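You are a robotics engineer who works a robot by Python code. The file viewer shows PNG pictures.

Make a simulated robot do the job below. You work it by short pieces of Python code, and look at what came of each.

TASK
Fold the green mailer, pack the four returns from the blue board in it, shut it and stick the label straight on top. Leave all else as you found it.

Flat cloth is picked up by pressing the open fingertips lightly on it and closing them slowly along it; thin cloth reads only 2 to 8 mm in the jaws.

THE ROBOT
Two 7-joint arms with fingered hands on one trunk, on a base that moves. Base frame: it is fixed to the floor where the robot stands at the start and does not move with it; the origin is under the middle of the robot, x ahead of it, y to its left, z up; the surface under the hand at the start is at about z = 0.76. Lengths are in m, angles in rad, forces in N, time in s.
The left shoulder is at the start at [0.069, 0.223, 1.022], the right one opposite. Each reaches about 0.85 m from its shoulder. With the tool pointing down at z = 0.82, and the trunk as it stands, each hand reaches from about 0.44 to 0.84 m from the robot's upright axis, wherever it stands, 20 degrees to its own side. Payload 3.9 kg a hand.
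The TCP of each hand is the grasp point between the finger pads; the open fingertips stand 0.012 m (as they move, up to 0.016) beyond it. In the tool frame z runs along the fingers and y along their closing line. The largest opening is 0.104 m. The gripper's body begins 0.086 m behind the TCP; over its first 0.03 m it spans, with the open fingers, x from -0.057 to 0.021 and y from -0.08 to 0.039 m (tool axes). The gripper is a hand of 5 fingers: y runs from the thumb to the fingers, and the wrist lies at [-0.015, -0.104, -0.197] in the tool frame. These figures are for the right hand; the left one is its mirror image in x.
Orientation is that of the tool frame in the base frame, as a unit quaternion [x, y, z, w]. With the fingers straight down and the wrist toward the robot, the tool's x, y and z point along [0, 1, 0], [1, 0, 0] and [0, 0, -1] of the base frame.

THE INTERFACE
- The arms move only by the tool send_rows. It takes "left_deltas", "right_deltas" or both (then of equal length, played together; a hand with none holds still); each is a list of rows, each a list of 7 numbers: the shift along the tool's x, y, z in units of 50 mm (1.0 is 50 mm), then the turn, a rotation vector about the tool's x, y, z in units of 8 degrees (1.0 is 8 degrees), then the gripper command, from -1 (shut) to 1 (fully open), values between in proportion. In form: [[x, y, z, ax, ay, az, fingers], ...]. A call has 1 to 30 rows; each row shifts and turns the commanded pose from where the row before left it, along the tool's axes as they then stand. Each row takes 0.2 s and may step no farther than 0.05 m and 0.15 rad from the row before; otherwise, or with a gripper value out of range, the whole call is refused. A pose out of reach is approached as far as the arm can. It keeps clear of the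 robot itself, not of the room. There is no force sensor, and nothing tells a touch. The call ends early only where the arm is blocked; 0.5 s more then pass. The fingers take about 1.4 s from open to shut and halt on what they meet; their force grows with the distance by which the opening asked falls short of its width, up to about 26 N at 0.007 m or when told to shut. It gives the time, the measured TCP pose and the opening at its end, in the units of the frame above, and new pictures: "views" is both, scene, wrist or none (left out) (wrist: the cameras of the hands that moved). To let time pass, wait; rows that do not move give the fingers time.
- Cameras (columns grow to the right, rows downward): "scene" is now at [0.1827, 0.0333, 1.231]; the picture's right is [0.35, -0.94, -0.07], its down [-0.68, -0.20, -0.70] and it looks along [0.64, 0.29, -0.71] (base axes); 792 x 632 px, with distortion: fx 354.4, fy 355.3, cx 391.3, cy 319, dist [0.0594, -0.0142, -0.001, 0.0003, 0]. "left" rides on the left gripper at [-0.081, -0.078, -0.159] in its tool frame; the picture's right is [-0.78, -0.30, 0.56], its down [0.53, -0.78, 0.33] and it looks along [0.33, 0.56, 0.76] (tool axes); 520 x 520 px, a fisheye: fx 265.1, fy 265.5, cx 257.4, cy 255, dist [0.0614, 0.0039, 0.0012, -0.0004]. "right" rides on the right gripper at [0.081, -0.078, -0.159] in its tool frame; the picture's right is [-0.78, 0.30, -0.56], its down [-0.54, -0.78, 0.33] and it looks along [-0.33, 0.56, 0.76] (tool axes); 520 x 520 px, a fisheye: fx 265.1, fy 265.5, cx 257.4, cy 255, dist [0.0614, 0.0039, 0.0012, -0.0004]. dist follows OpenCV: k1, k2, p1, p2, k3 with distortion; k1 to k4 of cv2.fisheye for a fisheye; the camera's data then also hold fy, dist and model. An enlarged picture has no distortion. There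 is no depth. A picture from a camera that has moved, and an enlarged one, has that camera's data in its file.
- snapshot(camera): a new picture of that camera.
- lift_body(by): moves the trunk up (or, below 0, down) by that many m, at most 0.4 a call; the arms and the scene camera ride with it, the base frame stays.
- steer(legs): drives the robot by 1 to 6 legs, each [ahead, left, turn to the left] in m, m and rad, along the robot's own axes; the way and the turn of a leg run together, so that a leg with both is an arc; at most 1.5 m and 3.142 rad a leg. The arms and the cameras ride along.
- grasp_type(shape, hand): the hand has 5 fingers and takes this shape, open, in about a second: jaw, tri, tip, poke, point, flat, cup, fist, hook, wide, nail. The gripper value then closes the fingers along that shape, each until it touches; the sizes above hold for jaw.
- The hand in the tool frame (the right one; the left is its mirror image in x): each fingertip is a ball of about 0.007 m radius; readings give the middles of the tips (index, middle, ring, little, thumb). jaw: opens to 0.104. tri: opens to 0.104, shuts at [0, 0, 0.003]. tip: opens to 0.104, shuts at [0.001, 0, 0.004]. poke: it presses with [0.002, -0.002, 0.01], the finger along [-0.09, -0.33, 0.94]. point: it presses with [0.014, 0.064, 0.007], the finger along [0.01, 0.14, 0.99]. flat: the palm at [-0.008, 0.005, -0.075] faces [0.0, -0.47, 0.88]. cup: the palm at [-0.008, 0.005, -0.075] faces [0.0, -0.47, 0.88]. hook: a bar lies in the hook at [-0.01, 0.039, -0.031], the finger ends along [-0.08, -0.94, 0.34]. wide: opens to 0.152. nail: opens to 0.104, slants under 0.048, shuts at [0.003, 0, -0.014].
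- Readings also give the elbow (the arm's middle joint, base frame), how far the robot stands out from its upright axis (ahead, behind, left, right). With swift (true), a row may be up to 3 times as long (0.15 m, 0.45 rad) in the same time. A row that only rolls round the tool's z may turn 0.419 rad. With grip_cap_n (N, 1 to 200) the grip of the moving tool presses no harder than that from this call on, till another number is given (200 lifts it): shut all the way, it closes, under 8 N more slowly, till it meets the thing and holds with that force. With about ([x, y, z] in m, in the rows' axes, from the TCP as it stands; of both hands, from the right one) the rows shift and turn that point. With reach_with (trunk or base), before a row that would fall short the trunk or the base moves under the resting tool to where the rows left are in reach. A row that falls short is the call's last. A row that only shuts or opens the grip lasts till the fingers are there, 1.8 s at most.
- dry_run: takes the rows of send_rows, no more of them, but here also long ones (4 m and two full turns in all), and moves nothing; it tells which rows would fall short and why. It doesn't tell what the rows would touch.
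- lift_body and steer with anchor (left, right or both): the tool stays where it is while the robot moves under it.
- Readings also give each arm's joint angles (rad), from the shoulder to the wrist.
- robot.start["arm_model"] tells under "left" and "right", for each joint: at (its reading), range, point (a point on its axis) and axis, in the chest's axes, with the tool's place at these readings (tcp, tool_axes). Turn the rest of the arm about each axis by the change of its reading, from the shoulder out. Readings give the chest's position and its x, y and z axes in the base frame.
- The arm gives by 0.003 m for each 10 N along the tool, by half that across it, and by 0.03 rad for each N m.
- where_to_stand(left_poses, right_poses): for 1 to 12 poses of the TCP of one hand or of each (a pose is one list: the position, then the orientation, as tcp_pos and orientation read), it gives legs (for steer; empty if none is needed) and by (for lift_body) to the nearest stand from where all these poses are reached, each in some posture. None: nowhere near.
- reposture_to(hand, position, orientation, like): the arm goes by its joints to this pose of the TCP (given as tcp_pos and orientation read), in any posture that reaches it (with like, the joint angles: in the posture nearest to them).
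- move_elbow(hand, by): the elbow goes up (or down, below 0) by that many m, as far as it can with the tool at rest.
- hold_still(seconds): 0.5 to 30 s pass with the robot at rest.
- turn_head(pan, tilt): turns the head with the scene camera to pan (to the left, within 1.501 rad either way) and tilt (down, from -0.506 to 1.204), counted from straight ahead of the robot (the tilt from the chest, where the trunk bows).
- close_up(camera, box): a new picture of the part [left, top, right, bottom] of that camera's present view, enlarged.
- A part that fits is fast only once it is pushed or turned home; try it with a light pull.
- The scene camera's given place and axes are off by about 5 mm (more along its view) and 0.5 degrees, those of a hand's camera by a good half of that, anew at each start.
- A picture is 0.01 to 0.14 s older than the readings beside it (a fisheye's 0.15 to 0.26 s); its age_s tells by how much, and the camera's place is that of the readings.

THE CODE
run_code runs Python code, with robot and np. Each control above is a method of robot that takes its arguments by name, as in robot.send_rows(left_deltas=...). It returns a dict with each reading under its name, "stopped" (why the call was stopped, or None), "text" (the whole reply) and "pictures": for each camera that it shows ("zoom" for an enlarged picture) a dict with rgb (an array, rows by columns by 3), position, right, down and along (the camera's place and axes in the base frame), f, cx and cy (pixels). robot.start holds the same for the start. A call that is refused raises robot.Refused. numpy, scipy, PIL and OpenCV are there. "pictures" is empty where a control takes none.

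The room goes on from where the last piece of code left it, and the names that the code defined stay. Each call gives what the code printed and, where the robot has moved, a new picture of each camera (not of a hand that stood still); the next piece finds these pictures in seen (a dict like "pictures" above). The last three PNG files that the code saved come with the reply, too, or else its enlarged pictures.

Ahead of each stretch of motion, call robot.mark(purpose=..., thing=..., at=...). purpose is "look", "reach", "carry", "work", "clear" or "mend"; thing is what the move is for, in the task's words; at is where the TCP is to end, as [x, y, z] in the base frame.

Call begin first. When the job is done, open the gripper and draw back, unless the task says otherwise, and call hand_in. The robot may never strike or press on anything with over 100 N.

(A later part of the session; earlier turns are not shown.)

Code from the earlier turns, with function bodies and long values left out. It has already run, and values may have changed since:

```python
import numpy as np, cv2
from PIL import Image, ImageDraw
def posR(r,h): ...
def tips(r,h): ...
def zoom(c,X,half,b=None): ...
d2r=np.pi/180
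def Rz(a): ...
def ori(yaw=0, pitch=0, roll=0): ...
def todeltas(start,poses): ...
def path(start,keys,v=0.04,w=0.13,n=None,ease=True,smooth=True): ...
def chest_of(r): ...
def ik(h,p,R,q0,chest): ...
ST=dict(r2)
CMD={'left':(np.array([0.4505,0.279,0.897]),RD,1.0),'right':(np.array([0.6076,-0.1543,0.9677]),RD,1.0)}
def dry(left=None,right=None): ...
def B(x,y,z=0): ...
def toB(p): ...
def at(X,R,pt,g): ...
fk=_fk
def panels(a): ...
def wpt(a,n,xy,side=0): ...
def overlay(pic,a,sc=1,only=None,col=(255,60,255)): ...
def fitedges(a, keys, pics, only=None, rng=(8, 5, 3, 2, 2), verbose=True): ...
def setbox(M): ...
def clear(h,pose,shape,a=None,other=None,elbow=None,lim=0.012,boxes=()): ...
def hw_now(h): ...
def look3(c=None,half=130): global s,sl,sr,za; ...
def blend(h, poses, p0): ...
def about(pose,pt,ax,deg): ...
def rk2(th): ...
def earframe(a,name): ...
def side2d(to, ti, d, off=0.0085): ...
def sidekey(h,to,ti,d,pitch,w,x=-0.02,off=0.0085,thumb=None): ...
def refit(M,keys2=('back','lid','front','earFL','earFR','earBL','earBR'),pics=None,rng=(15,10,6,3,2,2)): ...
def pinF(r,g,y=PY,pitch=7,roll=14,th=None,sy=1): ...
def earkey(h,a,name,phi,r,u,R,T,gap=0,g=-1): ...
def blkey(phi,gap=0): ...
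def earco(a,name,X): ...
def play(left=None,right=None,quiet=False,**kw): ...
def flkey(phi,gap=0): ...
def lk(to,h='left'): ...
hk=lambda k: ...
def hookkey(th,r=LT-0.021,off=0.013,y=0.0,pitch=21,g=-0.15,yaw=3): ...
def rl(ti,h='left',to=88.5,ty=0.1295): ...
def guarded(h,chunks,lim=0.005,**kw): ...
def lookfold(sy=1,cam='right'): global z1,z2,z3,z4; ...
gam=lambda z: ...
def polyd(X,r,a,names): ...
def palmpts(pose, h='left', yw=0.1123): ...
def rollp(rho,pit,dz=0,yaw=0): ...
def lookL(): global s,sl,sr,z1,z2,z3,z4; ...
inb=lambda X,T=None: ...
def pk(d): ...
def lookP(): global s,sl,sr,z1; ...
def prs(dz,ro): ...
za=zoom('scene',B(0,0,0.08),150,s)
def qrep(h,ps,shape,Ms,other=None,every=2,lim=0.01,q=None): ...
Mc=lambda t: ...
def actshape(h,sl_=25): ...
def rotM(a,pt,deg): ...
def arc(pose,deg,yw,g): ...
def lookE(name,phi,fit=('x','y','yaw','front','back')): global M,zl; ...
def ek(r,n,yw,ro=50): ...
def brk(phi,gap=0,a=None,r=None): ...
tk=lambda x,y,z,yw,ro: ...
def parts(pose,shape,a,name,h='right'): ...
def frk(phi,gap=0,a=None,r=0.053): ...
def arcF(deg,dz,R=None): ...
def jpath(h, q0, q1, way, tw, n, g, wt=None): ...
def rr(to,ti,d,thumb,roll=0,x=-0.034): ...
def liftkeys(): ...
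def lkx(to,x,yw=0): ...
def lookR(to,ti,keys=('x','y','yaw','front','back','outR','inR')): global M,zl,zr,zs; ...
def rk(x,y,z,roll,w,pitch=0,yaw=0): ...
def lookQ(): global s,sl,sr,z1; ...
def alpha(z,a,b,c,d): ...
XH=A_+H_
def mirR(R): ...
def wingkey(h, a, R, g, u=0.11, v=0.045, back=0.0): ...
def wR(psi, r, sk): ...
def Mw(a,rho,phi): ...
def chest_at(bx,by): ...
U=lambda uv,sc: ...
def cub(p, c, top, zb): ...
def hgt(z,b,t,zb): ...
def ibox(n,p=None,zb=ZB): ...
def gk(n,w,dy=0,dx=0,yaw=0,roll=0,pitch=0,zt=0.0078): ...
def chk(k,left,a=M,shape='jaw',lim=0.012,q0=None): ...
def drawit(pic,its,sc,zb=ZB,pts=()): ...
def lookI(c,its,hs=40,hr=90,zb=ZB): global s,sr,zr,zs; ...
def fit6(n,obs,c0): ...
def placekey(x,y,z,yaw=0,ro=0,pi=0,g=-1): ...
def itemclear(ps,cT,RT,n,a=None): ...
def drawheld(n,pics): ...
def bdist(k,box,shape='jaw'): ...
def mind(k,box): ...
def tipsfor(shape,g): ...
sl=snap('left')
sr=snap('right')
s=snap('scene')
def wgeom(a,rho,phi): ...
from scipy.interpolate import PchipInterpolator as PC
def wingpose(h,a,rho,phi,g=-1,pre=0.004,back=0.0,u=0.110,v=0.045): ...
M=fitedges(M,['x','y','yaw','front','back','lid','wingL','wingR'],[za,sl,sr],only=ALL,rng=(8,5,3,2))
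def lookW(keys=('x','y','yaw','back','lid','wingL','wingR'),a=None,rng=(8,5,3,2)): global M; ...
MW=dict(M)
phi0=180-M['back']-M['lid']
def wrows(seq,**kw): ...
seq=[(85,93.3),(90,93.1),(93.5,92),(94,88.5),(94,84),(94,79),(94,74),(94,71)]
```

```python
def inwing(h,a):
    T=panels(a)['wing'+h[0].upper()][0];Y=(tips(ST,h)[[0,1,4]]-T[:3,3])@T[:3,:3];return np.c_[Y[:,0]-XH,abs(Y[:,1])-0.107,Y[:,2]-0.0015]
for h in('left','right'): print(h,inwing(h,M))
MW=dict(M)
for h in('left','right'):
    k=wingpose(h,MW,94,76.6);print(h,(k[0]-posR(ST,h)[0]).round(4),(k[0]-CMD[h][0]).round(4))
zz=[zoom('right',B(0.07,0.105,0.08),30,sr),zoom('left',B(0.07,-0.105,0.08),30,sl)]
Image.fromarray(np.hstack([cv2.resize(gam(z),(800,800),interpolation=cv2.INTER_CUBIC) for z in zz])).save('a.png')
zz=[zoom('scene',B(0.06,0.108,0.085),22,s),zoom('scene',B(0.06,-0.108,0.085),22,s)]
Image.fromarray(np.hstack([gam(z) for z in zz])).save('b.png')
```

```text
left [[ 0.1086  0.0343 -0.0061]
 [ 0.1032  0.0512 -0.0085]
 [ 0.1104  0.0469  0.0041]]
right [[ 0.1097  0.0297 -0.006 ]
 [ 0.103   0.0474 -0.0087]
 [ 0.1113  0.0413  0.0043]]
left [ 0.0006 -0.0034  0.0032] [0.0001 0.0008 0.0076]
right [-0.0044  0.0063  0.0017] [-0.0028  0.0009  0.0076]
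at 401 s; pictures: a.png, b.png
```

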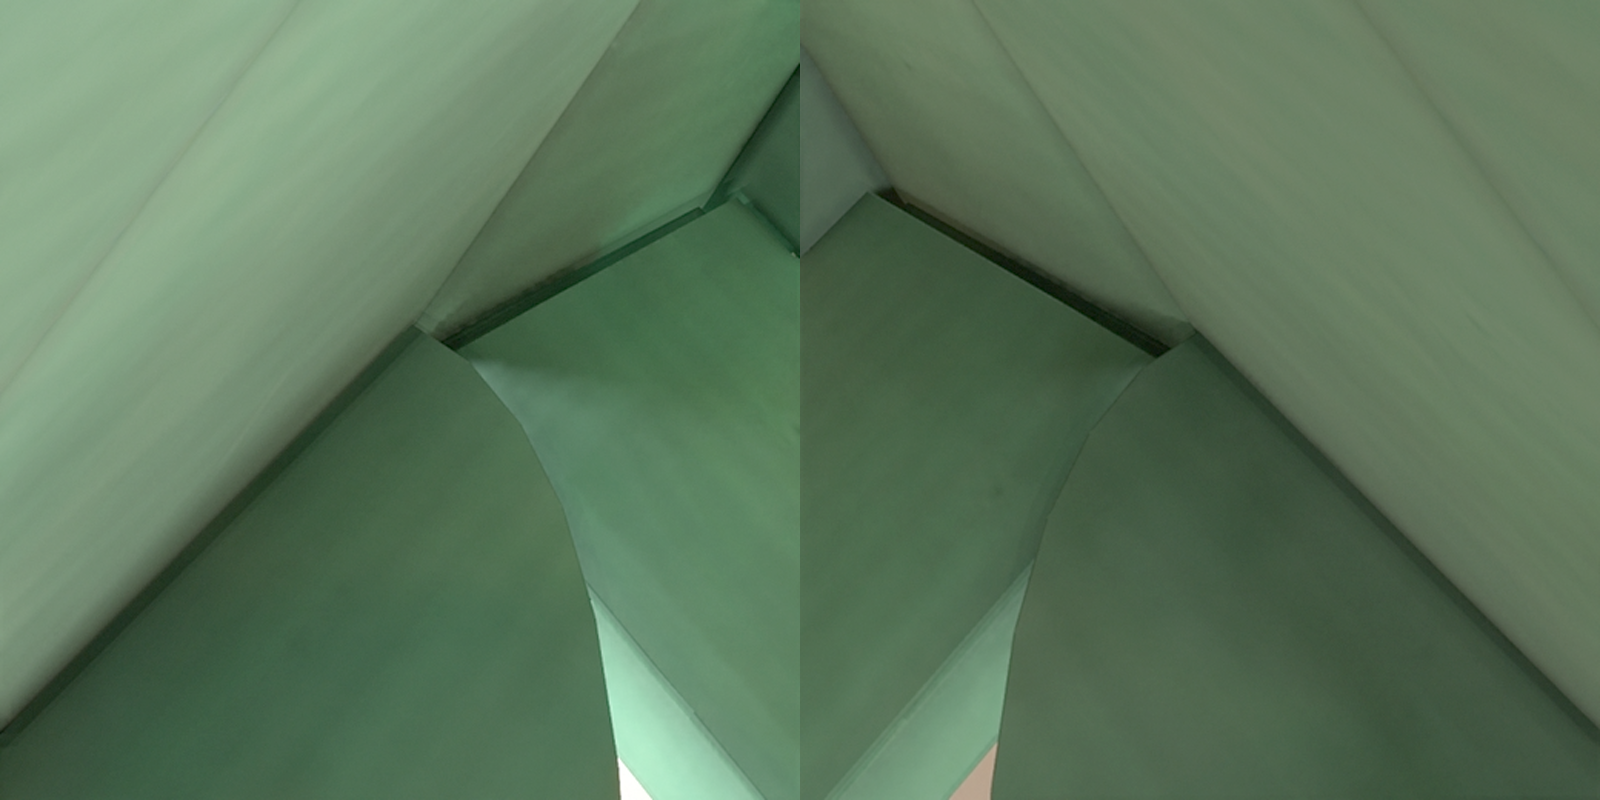

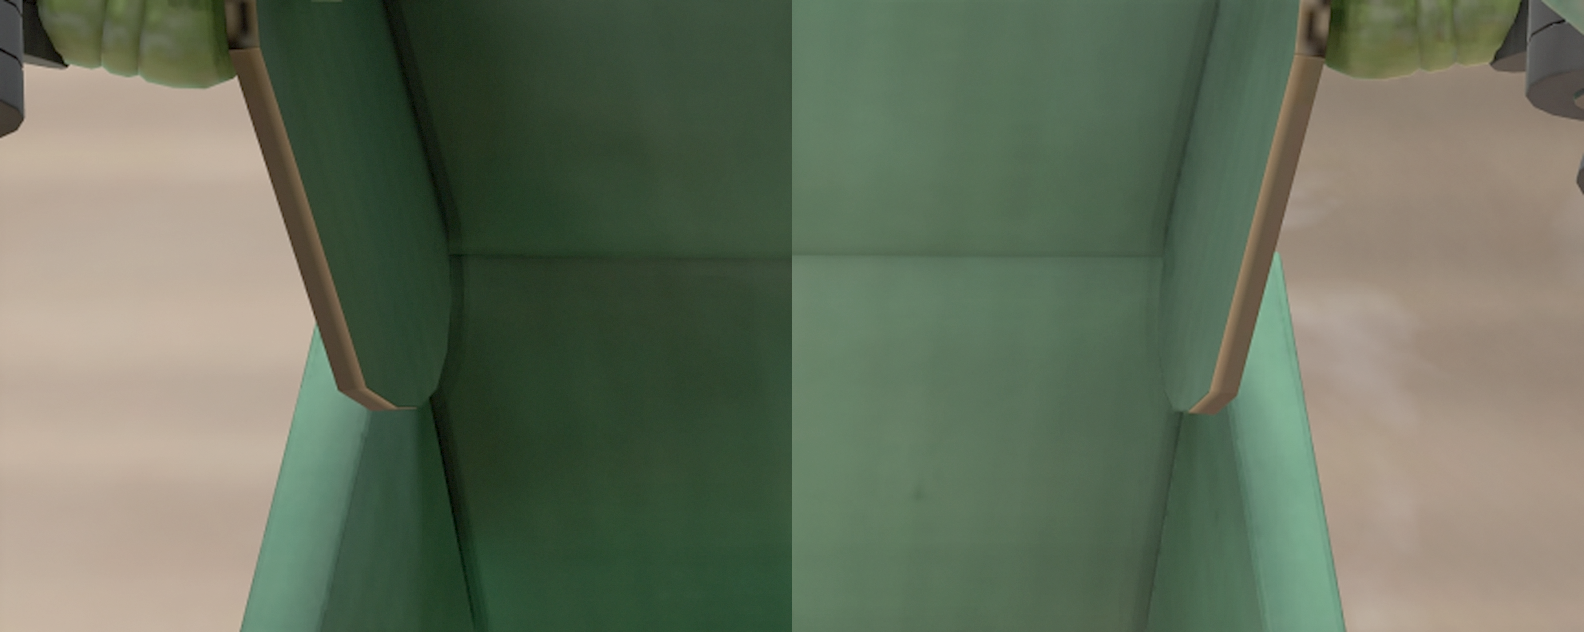

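```python
UV={'left':(0.108,0.0445),'right':(0.1085,0.0405)}
def wrows(seq,run=True,**kw):
    o={}
    for h in('left','right'):
        o[h]=[wingpose(h,MW,r_,p_,u=UV[h][0],v=UV[h][1],**kw) for r_,p_ in seq];rows=np.array(todeltas(CMD[h],o[h]));assert np.linalg.norm(rows[:,3:6],axis=1).max()*8*d2r<0.149
    return o
seq=[(93,72),(93,68),(93,63),(93,58),(93,55),(93,50),(93,45),(93,41),(93,39)]
o=wrows(seq);t=dry(**o)
assert 'every row' in t
play(**wrows(seq[:5]))
lookW(a=dict(M,wingL=96,wingR=96,lid=180-90.7-57))
for h in('left','right'): print(h,inwing(h,M))
```

```text
every row is in reach
left fingertips at the last pose, as now bent (base frame): [[0.464, 0.104, 0.881], [0.454, 0.104, 0.867], [0.389, 0.127, 0.885], [0.378, 0.129, 0.878], [0.454, 0.092, 0.876]]
right fingertips at the last pose, as now bent (base frame): [[0.461, -0.105, 0.884], [0.45, -0.104, 0.869], [0.386, -0.125, 0.889], [0.375, -0.127, 0.881], [0.452, -0.093, 0.881]]
left pos [0.4668 0.1056 0.9085] err mm [-0.1  4.5  3.6] rot err deg [-0.  -0.7  1.4] w 0.0001 tri q [1.758, 0.593, -1.482, 2.089, 0.677, -1.812, 2.951] elbow [0.2452, 0.3856, 1.0174]
right pos [ 0.4657 -0.1069  0.9118] err mm [ 0.3 -4.1  4.2] rot err deg [-0.3 -0.8 -1.3] w 0.0 tri q [1.815, 0.541, -1.536, 2.061, 0.723, -1.838, 3.023] elbow [0.2493, -0.3774, 1.0336]
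clock 402.8
{'x': 0.4897, 'y': -0.0013, 'yaw': -0.9066, 'back': 91.5594, 'lid': 29.7024, 'wingL': 94.4697, 'wingR': 92.9639} n 549 med mm 0.96
phi 58.7
left [[ 0.1082  0.0365 -0.0044]
 [ 0.1032  0.0541 -0.0082]
 [ 0.1094  0.0492  0.0056]]
right [[ 0.1095  0.0345 -0.0028]
 [ 0.104   0.0533 -0.0045]
 [ 0.1121  0.0458  0.0083]]
at 403 s; pictures: scene, right, left, a.png, b.png
```

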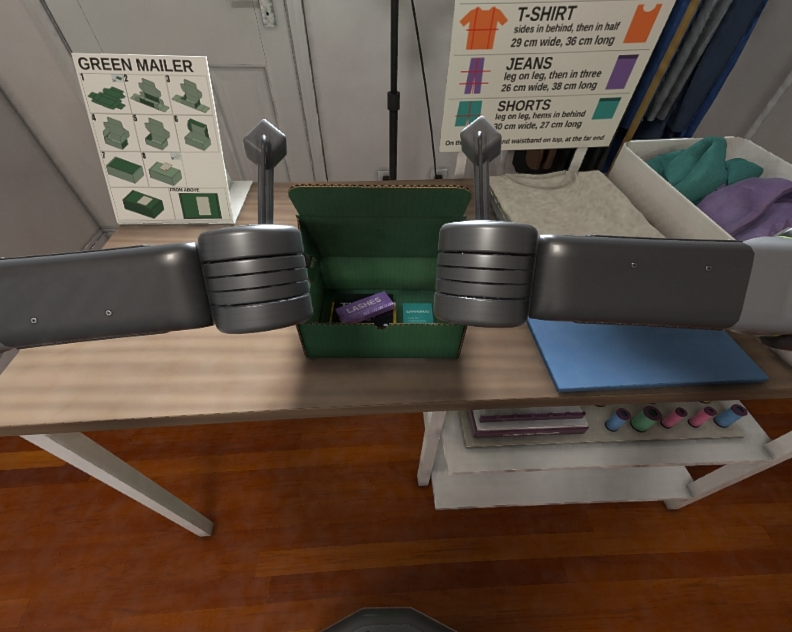

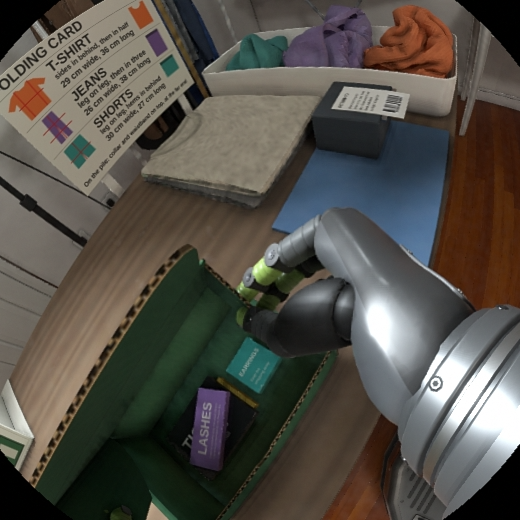

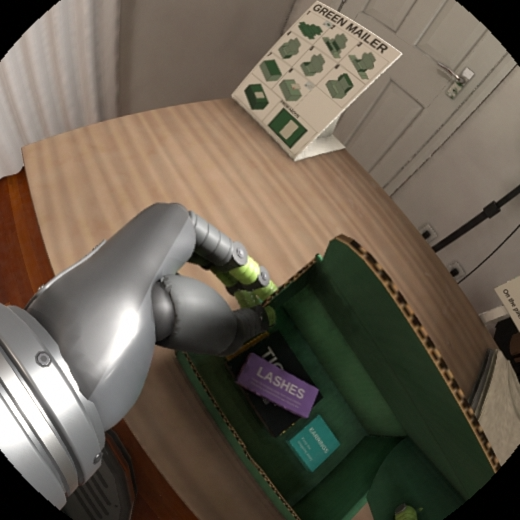

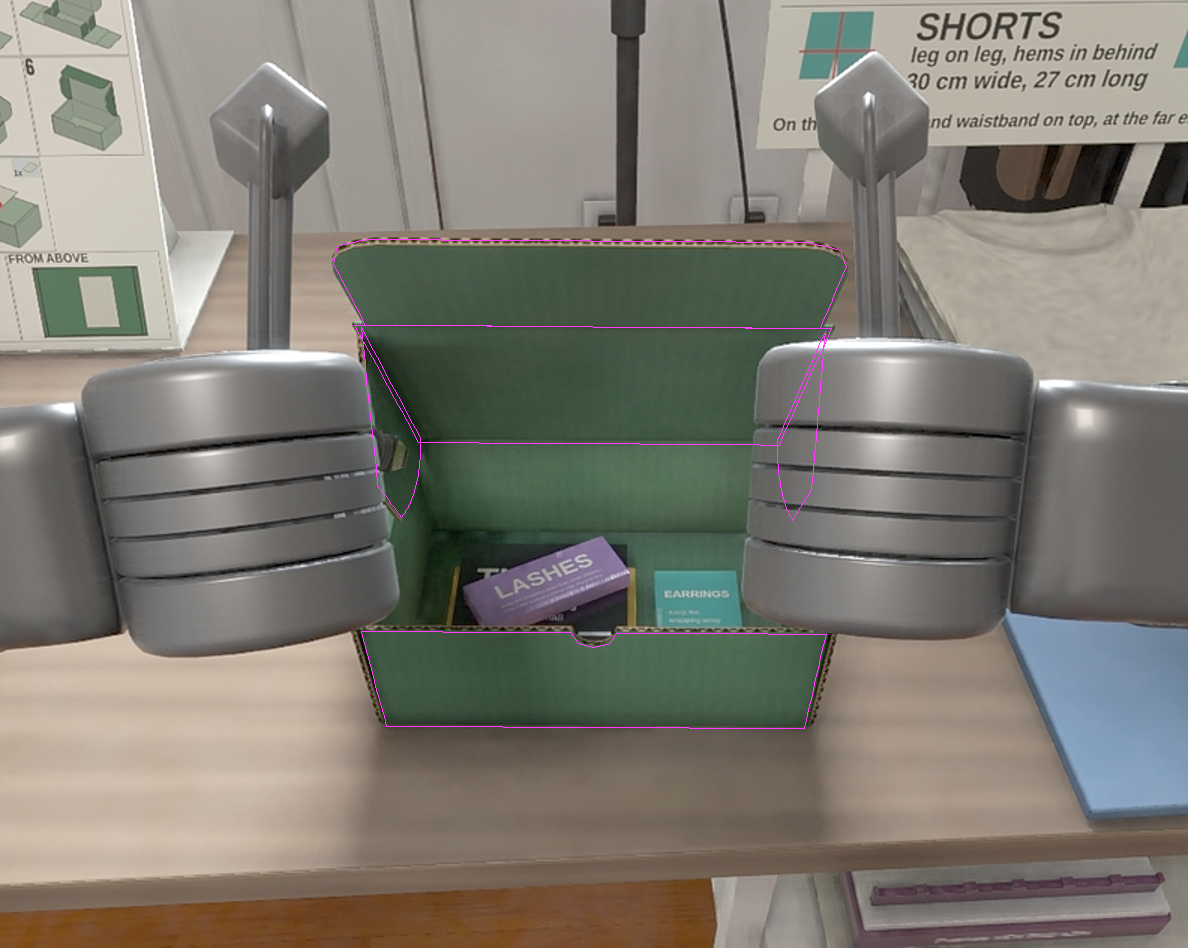

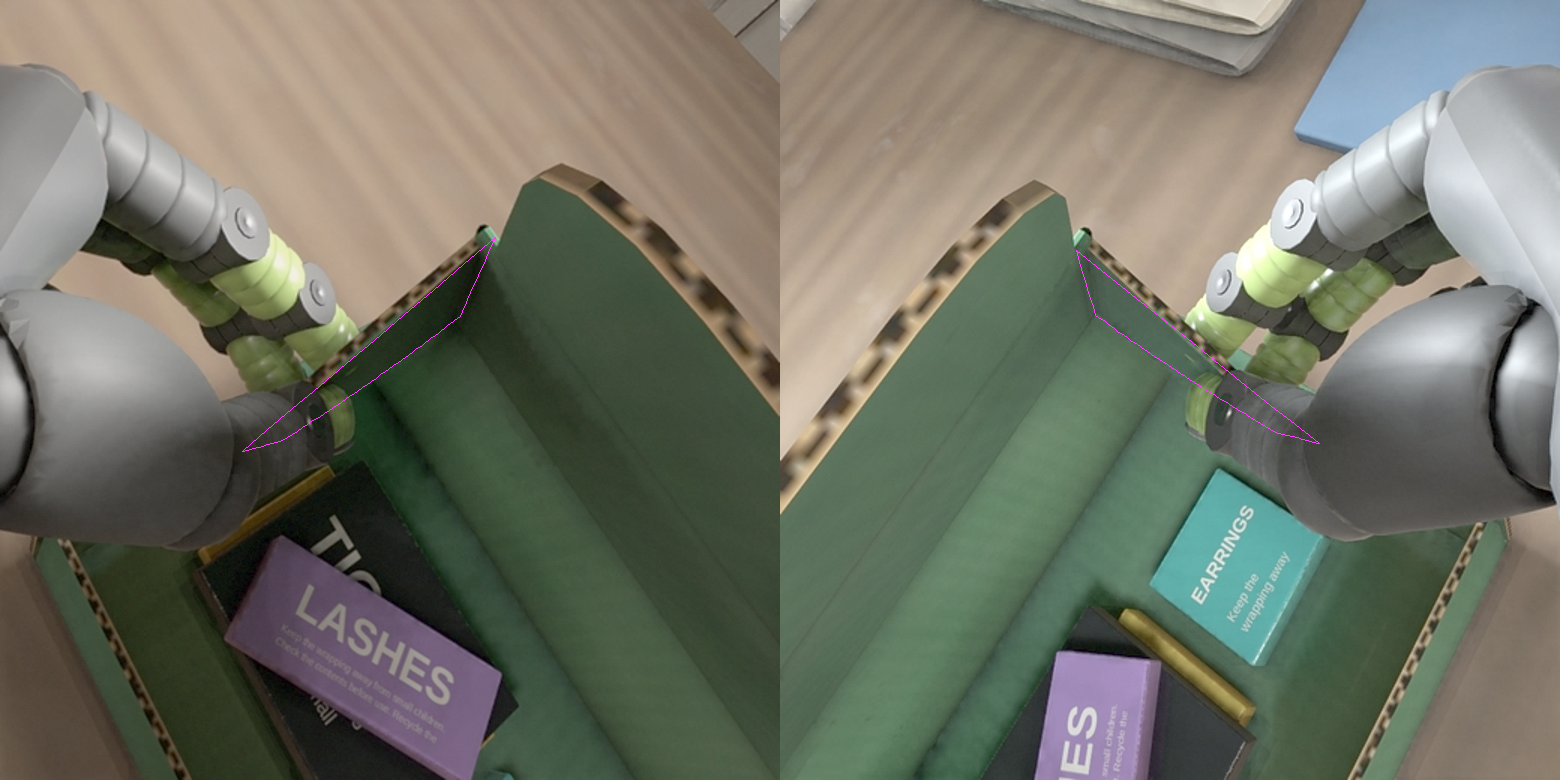

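```python
def wingpose(h,a,rho,phi,g=-1,pre=0.004,back=0.0,u=0.110,v=0.045):
    psi=float(PC([0,12,35,65,96],[0,20,44,68,84])(min(rho,96)));sk=float(PC([0,35,65,96],[-3,-3,6,17])(min(rho,96)))
    t=np.clip((92-phi)/52,0,1.2);r=24+t*35;sk+=2*t
    if phi<55: r=48.9+(55-phi)*0.42;psi-=(55-phi)*0.15
    k=wingkey(h,wgeom(a,rho,phi),wR(psi,r,sk),g,u=u,v=v,back=back);sy=1 if h=='left' else -1
    return (k[0]+Rz(a['yaw']).apply([0,-sy*pre*min(1,rho/10),0]),k[1],g)
seq=[(93,53),(93,49),(93,45),(93,41),(92.5,37.5),(92,35.5)]
o=wrows(seq);t=dry(**o)
for h in o: k=o[h][-1];print(clear(h,(k[0]+[0,0,0.004],k[1],-0.94),'tri',wgeom(MW,93,38),lim=0.015))
assert 'every row' in t
play(**o)
lookW(a=dict(M,wingL=94,wingR=94,lid=180-91-39,back=91),keys=('x','y','yaw','lid','wingL','wingR'))
for h in('left','right'): print(h,inwing(h,M))
```

```text
every row is in reach
left fingertips at the last pose, as now bent (base frame): [[0.462, 0.103, 0.874], [0.452, 0.106, 0.86], [0.39, 0.131, 0.881], [0.378, 0.134, 0.875], [0.451, 0.093, 0.869]]
right fingertips at the last pose, as now bent (base frame): [[0.459, -0.105, 0.876], [0.448, -0.105, 0.861], [0.386, -0.13, 0.885], [0.375, -0.131, 0.878], [0.449, -0.094, 0.872]]
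wingL:i3 -6,m3 -3 | outL:m3 14 | spL:m3 11 | inL:m3 13
wingR:i3 -6,m3 -3 | spR:m3 15
left pos [0.4517 0.1067 0.871 ] err mm [0.4 4.3 2.9] rot err deg [ 0.1 -0.9  1.6] w 0.0001 tri q [1.541, 0.656, -1.487, 2.211, 0.332, -1.768, 2.972] elbow [0.2241, 0.4057, 0.9571]
right pos [ 0.4502 -0.1076  0.8745] err mm [ 1.5 -4.3  2.9] rot err deg [-0.2 -0.7 -1.8] w 0.0 tri q [1.576, 0.593, -1.51, 2.19, 0.363, -1.841, 3.026] elbow [0.2327, -0.3969, 0.9683]
clock 404.5
{'x': 0.4924, 'y': -0.001, 'yaw': -1.7267, 'lid': 49.705, 'wingL': 93.9645, 'wingR': 94.1702} n 892 med mm 1.39
phi 39.3
left [[ 0.1057  0.041  -0.0052]
 [ 0.1059  0.0598 -0.007 ]
 [ 0.1126  0.0533  0.0051]]
right [[ 0.1054  0.0361 -0.0054]
 [ 0.1031  0.054  -0.0072]
 [ 0.1108  0.0476  0.005 ]]
at 405 s; pictures: scene, right, left, a.png, b.png
```

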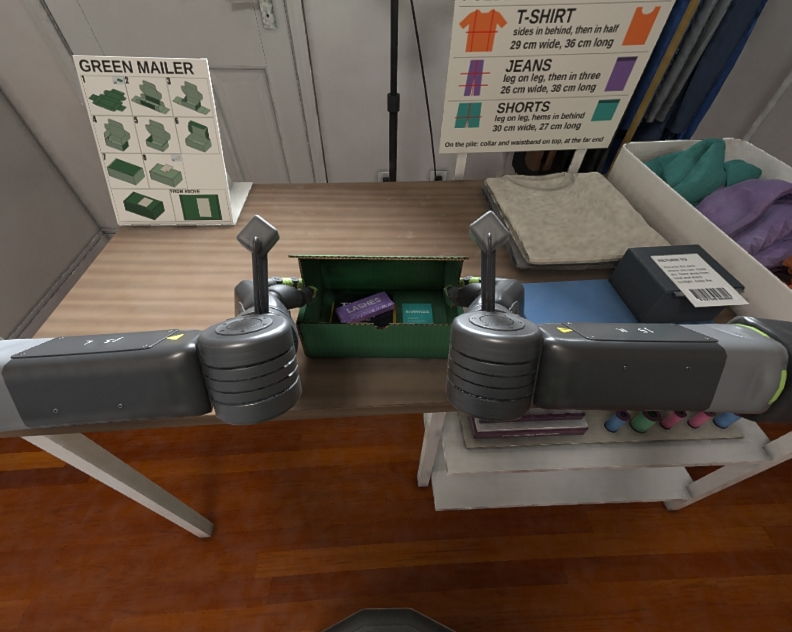

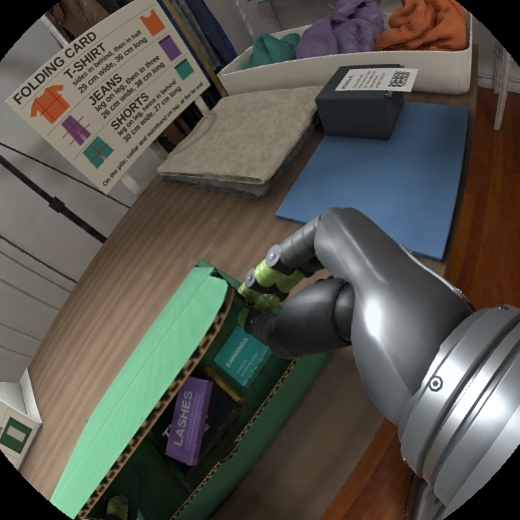

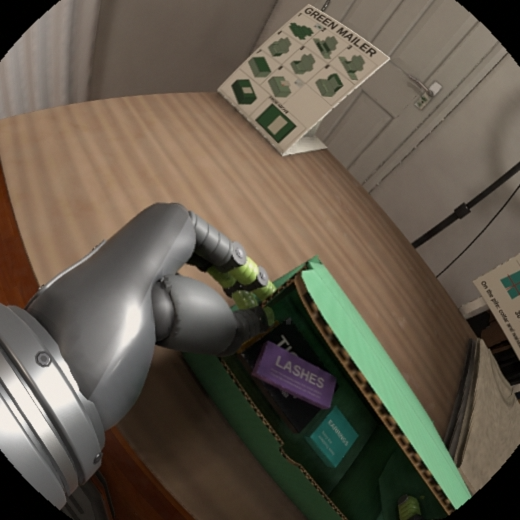

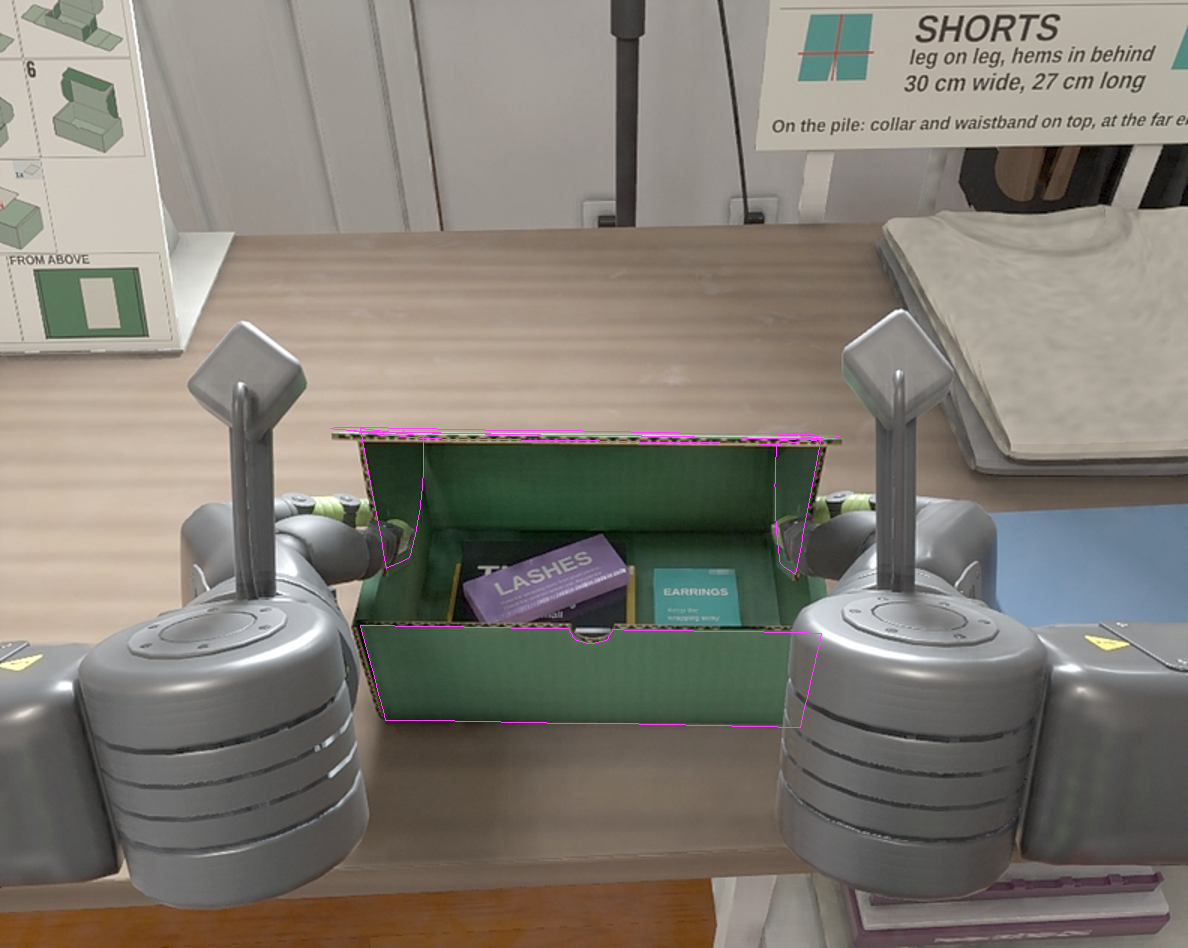

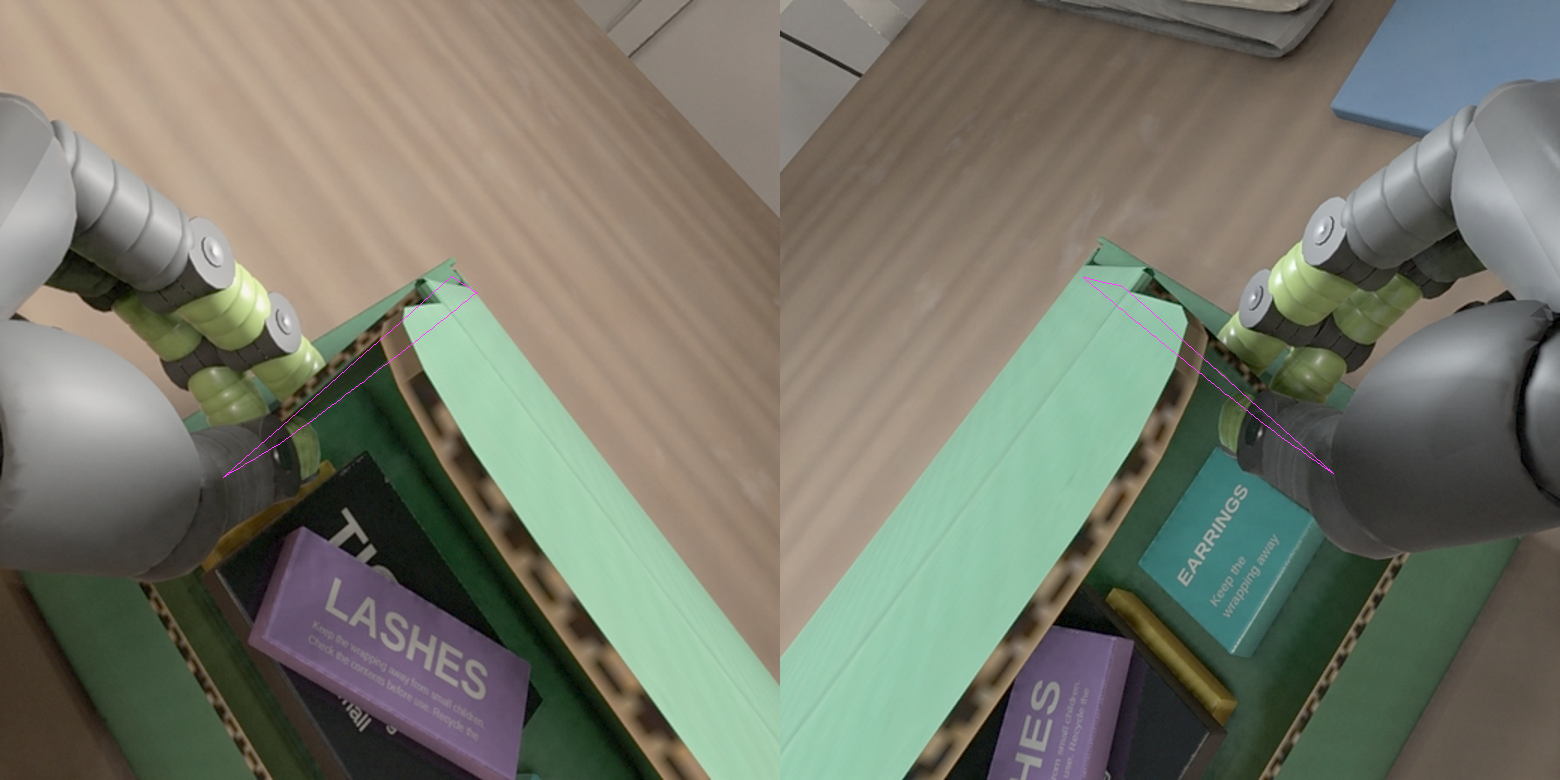

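```python
o={}
for h,sy in(('left',1),('right',-1)):
    c=CMD[h];pin=c[0]+c[1].apply([0,0,0.003])
    k=about(c,pin,c[1].apply([1,0,0]),-4 if h=='left' else 0)
    o[h]=path(c,[(k[0]+[0,sy*0.0075,0.001],k[1],-1)],n=3)
print(o['left'][-1][1].apply([0,0,1]),CMD['left'][1].apply([0,0,1]))
robot.mark(purpose='work',thing='lid wings of the green mailer (ease them against the walls)',at=[float(v) for v in o['right'][-1][0]])
play(**o,grip_cap_n=12)
lookW(a=dict(M,wingL=90,wingR=90),keys=('x','y','yaw','lid','wingL','wingR'))
for h in('left','right'): print(h,inwing(h,M))
```

```text
[ 0.7506 -0.3973 -0.528 ] [ 0.7214 -0.4599 -0.5177]
left pos [0.4522 0.112  0.8707] err mm [1.  2.3 1.6] rot err deg [-0.2 -0.5  0.5] w 0.0001 tri q [1.471, 0.628, -1.412, 2.204, 0.284, -1.85, 2.908] elbow [0.2241, 0.3935, 0.939]
right pos [ 0.4506 -0.1122  0.8739] err mm [ 1.9 -1.4  1.3] rot err deg [-0.1 -0.2 -0.8] w 0.0 tri q [1.497, 0.613, -1.419, 2.204, 0.326, -1.84, 2.943] elbow [0.2275, -0.4043, 0.9479]
clock 405.9
{'x': 0.4938, 'y': 0.0011, 'yaw': -0.9116, 'lid': 52.9811, 'wingL': 87.0847, 'wingR': 81.4152} n 818 med mm 1.54
phi 36.0
left [[ 0.1081  0.0346 -0.0038]
 [ 0.1077  0.0535 -0.0041]
 [ 0.1146  0.0445  0.0078]]
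right [[ 0.1097  0.0331 -0.0038]
 [ 0.1074  0.0495 -0.0028]
 [ 0.116   0.0414  0.01  ]]
at 406 s; pictures: scene, right, left, a.png, b.png
```

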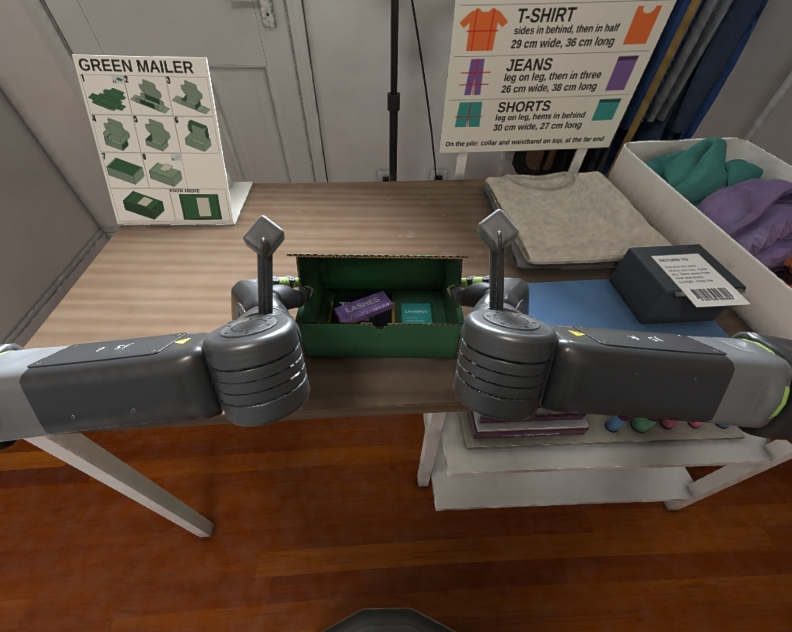

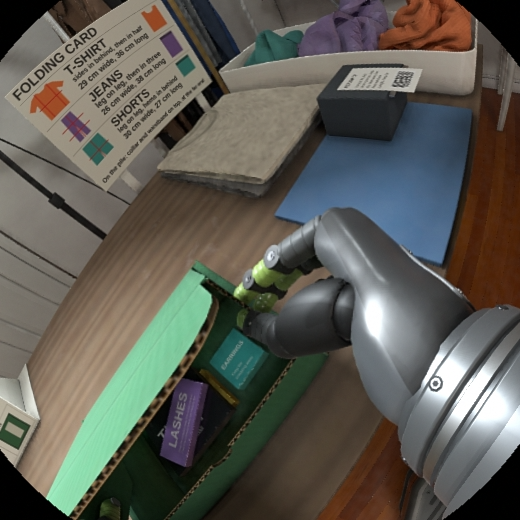

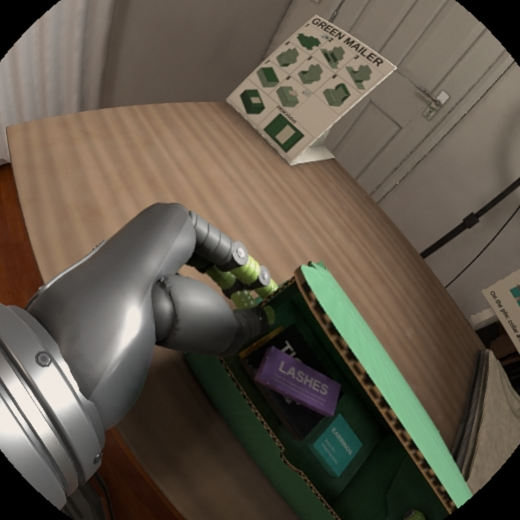

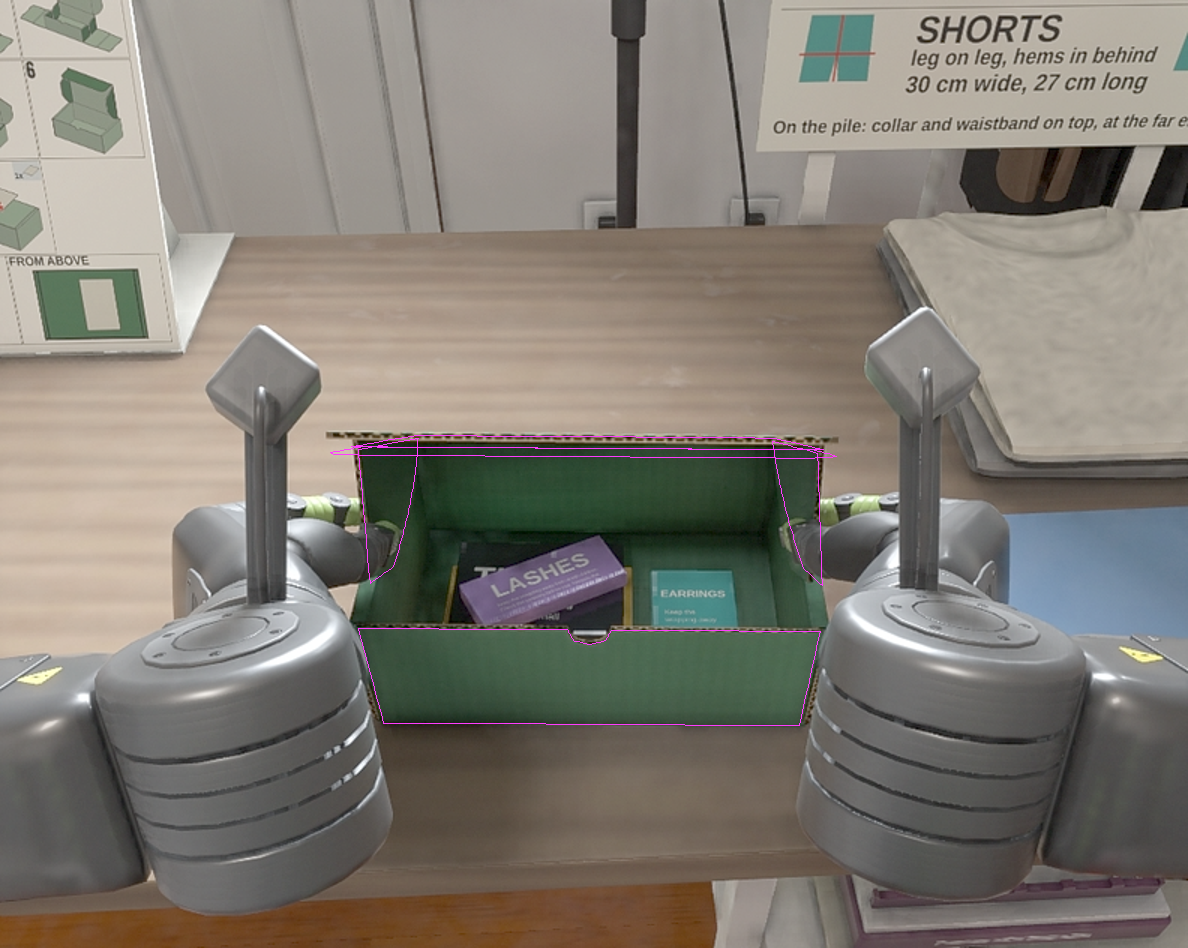

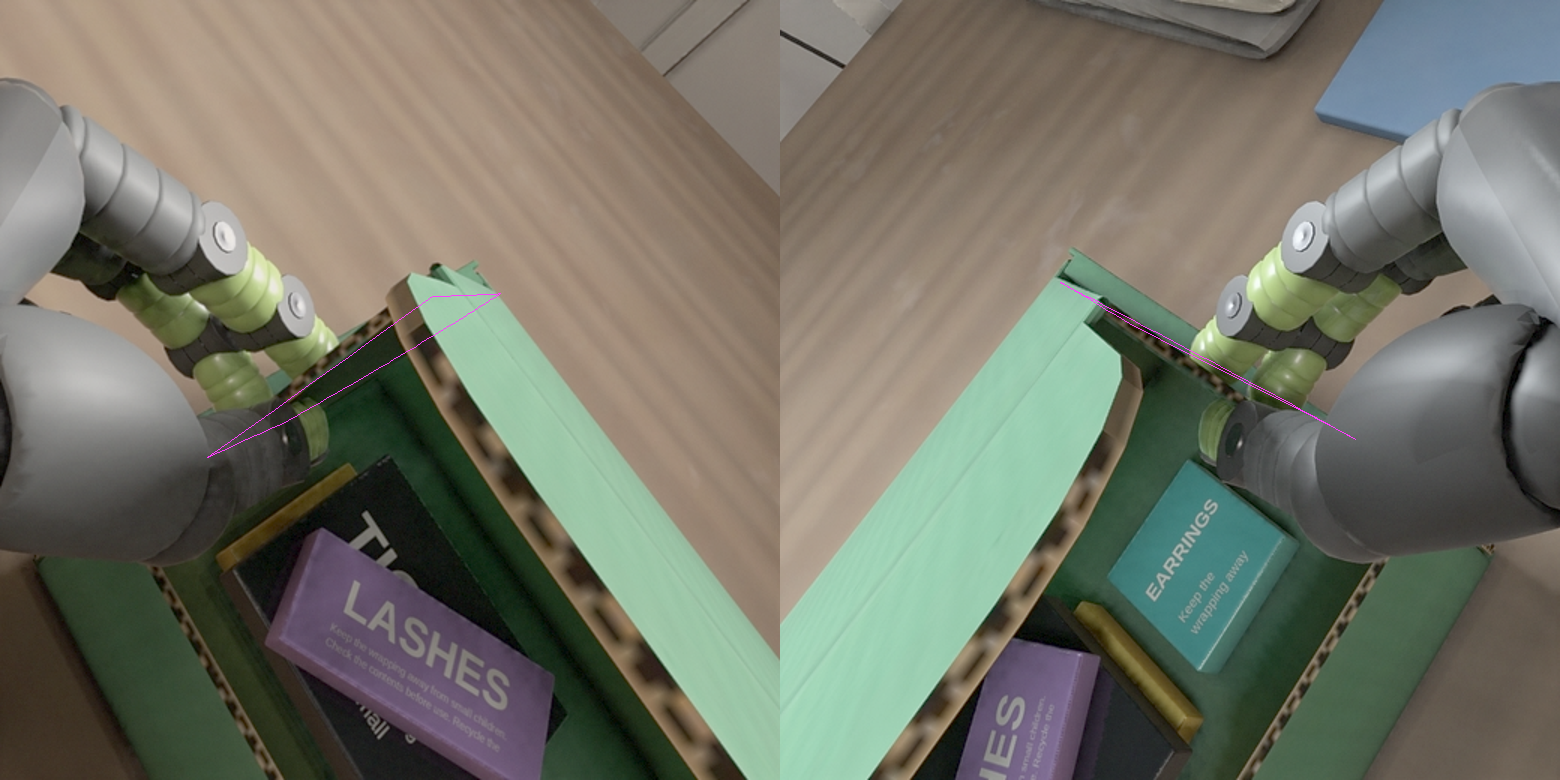

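```python
zl1=zoom('left',B(-0.04,0.05,0.15),140,sl);zr1=zoom('right',B(-0.04,-0.05,0.15),140,sr)
M=dict(M,x=0.4915,y=0.0005,yaw=-1.0,lid=180-91-39.5,wingL=89.5,wingR=89.5,flap=0.5,front=91)
M=fitedges(M,['x','y','yaw'],[za,sl,sr],only=['front','floor','outL','outR'],rng=(4,3,2));setbox(M)
overlay(dict(za,rgb=gam(za)),M,1.5,only=['lid','flap','front']).save('a.png')
Image.fromarray(np.hstack([np.array(overlay(dict(p_,rgb=gam(p_)),M,1.5,only=['lid','flap','front'])) for p_ in(zl1,zr1)])).save('b.png')
XL=XH+0.149
def fgeom(a,phi,rf): return dict(a,lid=180-a['back']-phi,flap=rf)
def flapkey(a,phi,rf,d,pitch,w,y=0.0,off=0.0075,yaw=5,roll=0):
    b=fgeom(a,phi,rf);T=panels(b)['flap'][0];X=wpt(b,'flap',(XL+d,y),-1)-T[:3,2]*off
    g=w/0.052-1;return at(X,Rz(a['yaw'])*ori(yaw,pitch,roll),tipsfor('tri',g)[0][4],g)
for w in(0.05,0.075):
  print('w',w);q=np.array([1.7,0.3,-1.2,1.6,0.9,-1.8,1.1])
  for phi,rf,d,pi in[(39.5,0,0.058,12),(39.5,30,0.056,20),(38,60,0.053,32),(35,90,0.050,46),(29,113,0.047,58),(22,108,0.047,58)]:
    k=flapkey(M,phi,rf,d,pi,w);q,e,er=ik('right',k[0],k[1],q,chest_of(ST))
    print(phi,rf,toB(k[0]).round(3),q.round(2),'e%.0f'%(e*1000),clear('right',k,'tri',fgeom(M,phi,rf),elbow=fk('right',q,chest_of(ST))[2][3],other=hw_now('left') if rf==0 else None,lim=0.02))
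```

```text
{'x': 0.4944, 'y': 0.0006, 'yaw': -1.1923} n 403 med mm 1.19
w 0.05
39.5 0 [-0.047  0.003  0.228] [ 1.79  0.26 -1.14  1.78  0.8  -1.78  1.2 ] e0 flap:t3 -0 | OTHER:cam-cam 38
39.5 30 [-0.064  0.003  0.207] [ 1.74  0.29 -1.21  1.97  0.64 -1.79  1.31] e0 flap:t3 -0
38 60 [-0.068  0.002  0.18 ] [ 1.67  0.33 -1.36  2.12  0.34 -1.77  1.43] e0 lid:m3 14,i3 14 | flap:t3 -0
35 90 [-0.062  0.002  0.155] [ 1.61  0.35 -1.57  2.16 -0.05 -1.74  1.55] e0 lid:i3 5,m3 6 | flap:t3 -0
29 113 [-0.054  0.001  0.136] [ 1.55  0.35 -1.74  2.11 -0.38 -1.73  1.66] e0 lid:i3 9,m3 10 | flap:t3 -0
22 108 [-0.06   0.001  0.119] [ 1.52  0.35 -1.77  2.1  -0.43 -1.74  1.67] e0 front:t3 7 | lid:i3 8,m3 8 | flap:t3 -0
w 0.075
39.5 0 [-0.035  0.004  0.231] [ 1.8   0.25 -1.14  1.74  0.8  -1.76  1.17] e0 flap:t3 -0 | OTHER:cam-cam 39
39.5 30 [-0.052  0.004  0.211] [ 1.75  0.29 -1.21  1.92  0.64 -1.76  1.29] e0 flap:t3 -0
38 60 [-0.058  0.003  0.187] [ 1.68  0.33 -1.35  2.08  0.35 -1.74  1.41] e0 flap:t3 -0
35 90 [-0.054  0.003  0.164] [ 1.61  0.35 -1.54  2.14 -0.03 -1.72  1.53] e0 flap:t3 -0
29 113 [-0.048  0.002  0.147] [ 1.56  0.35 -1.71  2.1  -0.36 -1.71  1.64] e0 lid:r3 17,r2 17 | flap:t3 -0
22 108 [-0.054  0.002  0.13 ] [ 1.53  0.35 -1.74  2.1  -0.41 -1.72  1.65] e0 front:t3 7 | lid:r3 15,r2 15 | flap:t3 -0
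at 406 s; pictures: a.png, b.png
```

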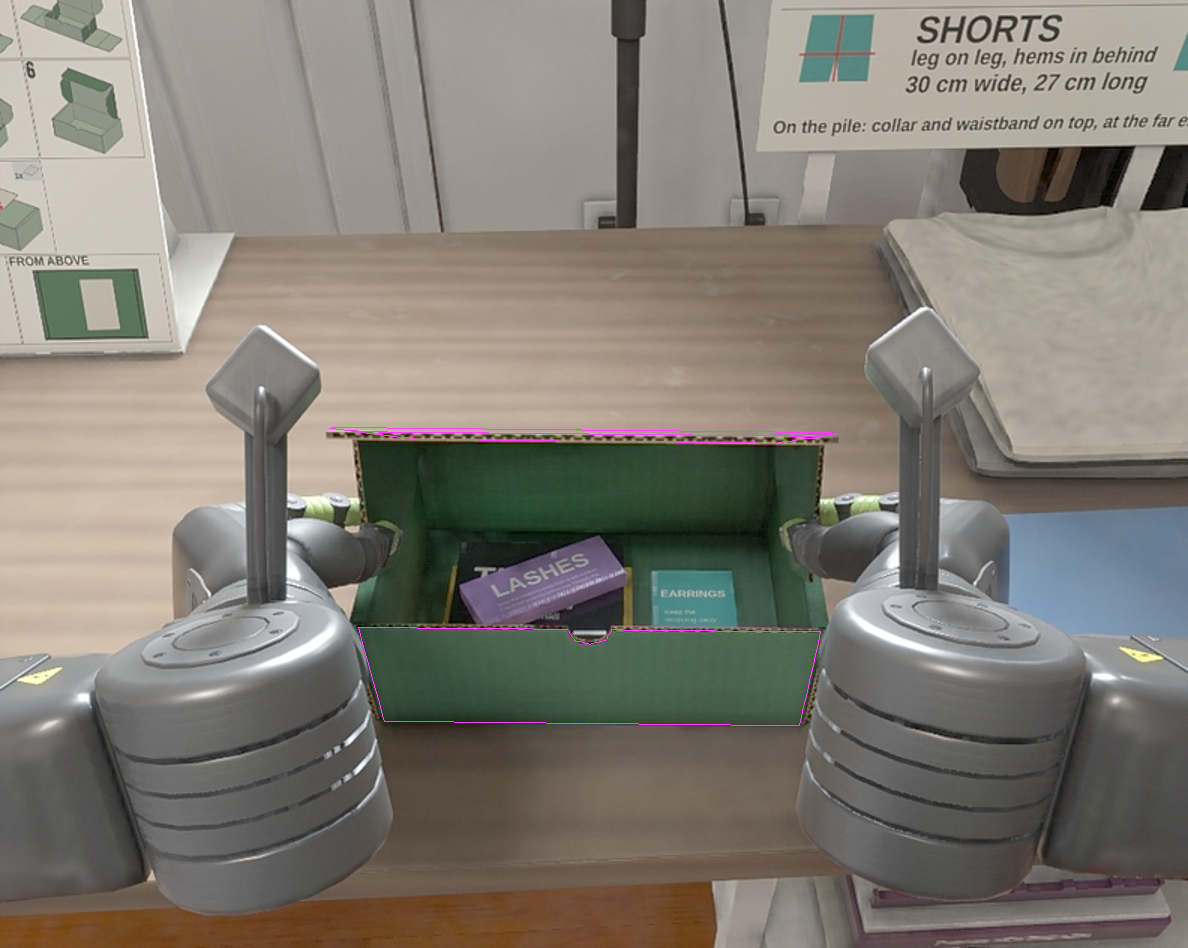

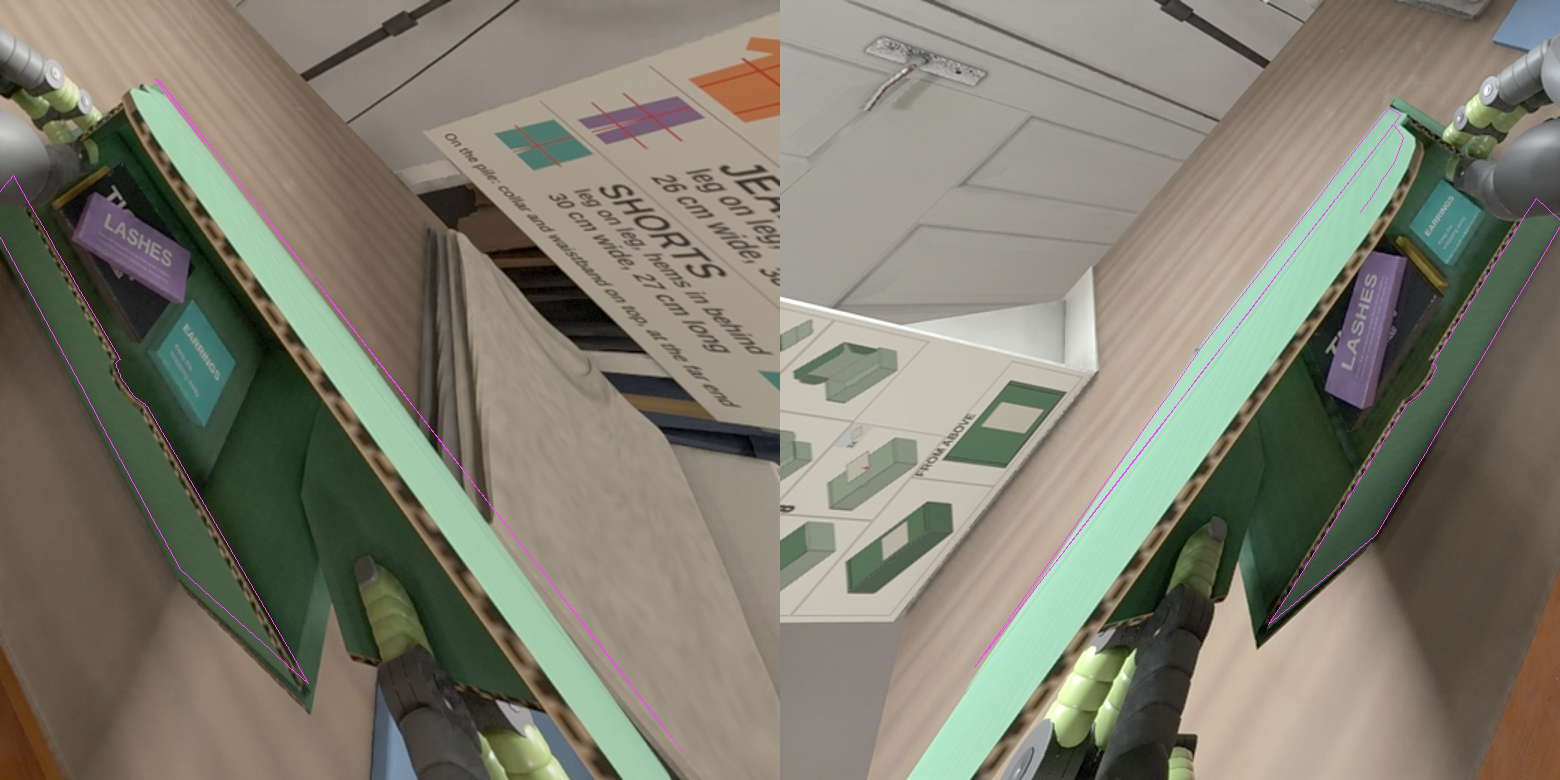

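```python
from PIL import Image
setbox(M)
look3(B(-0.02,0,0.10),170)
Image.fromarray(za['rgb']).save('/workdir/a.png')
Image.fromarray(np.hstack([sl['rgb'],sr['rgb']])).save('/workdir/b.png')
Image.fromarray(s['rgb']).save('/workdir/c.png')
```

```text
at 406 s; pictures: a.png, b.png, c.png
```

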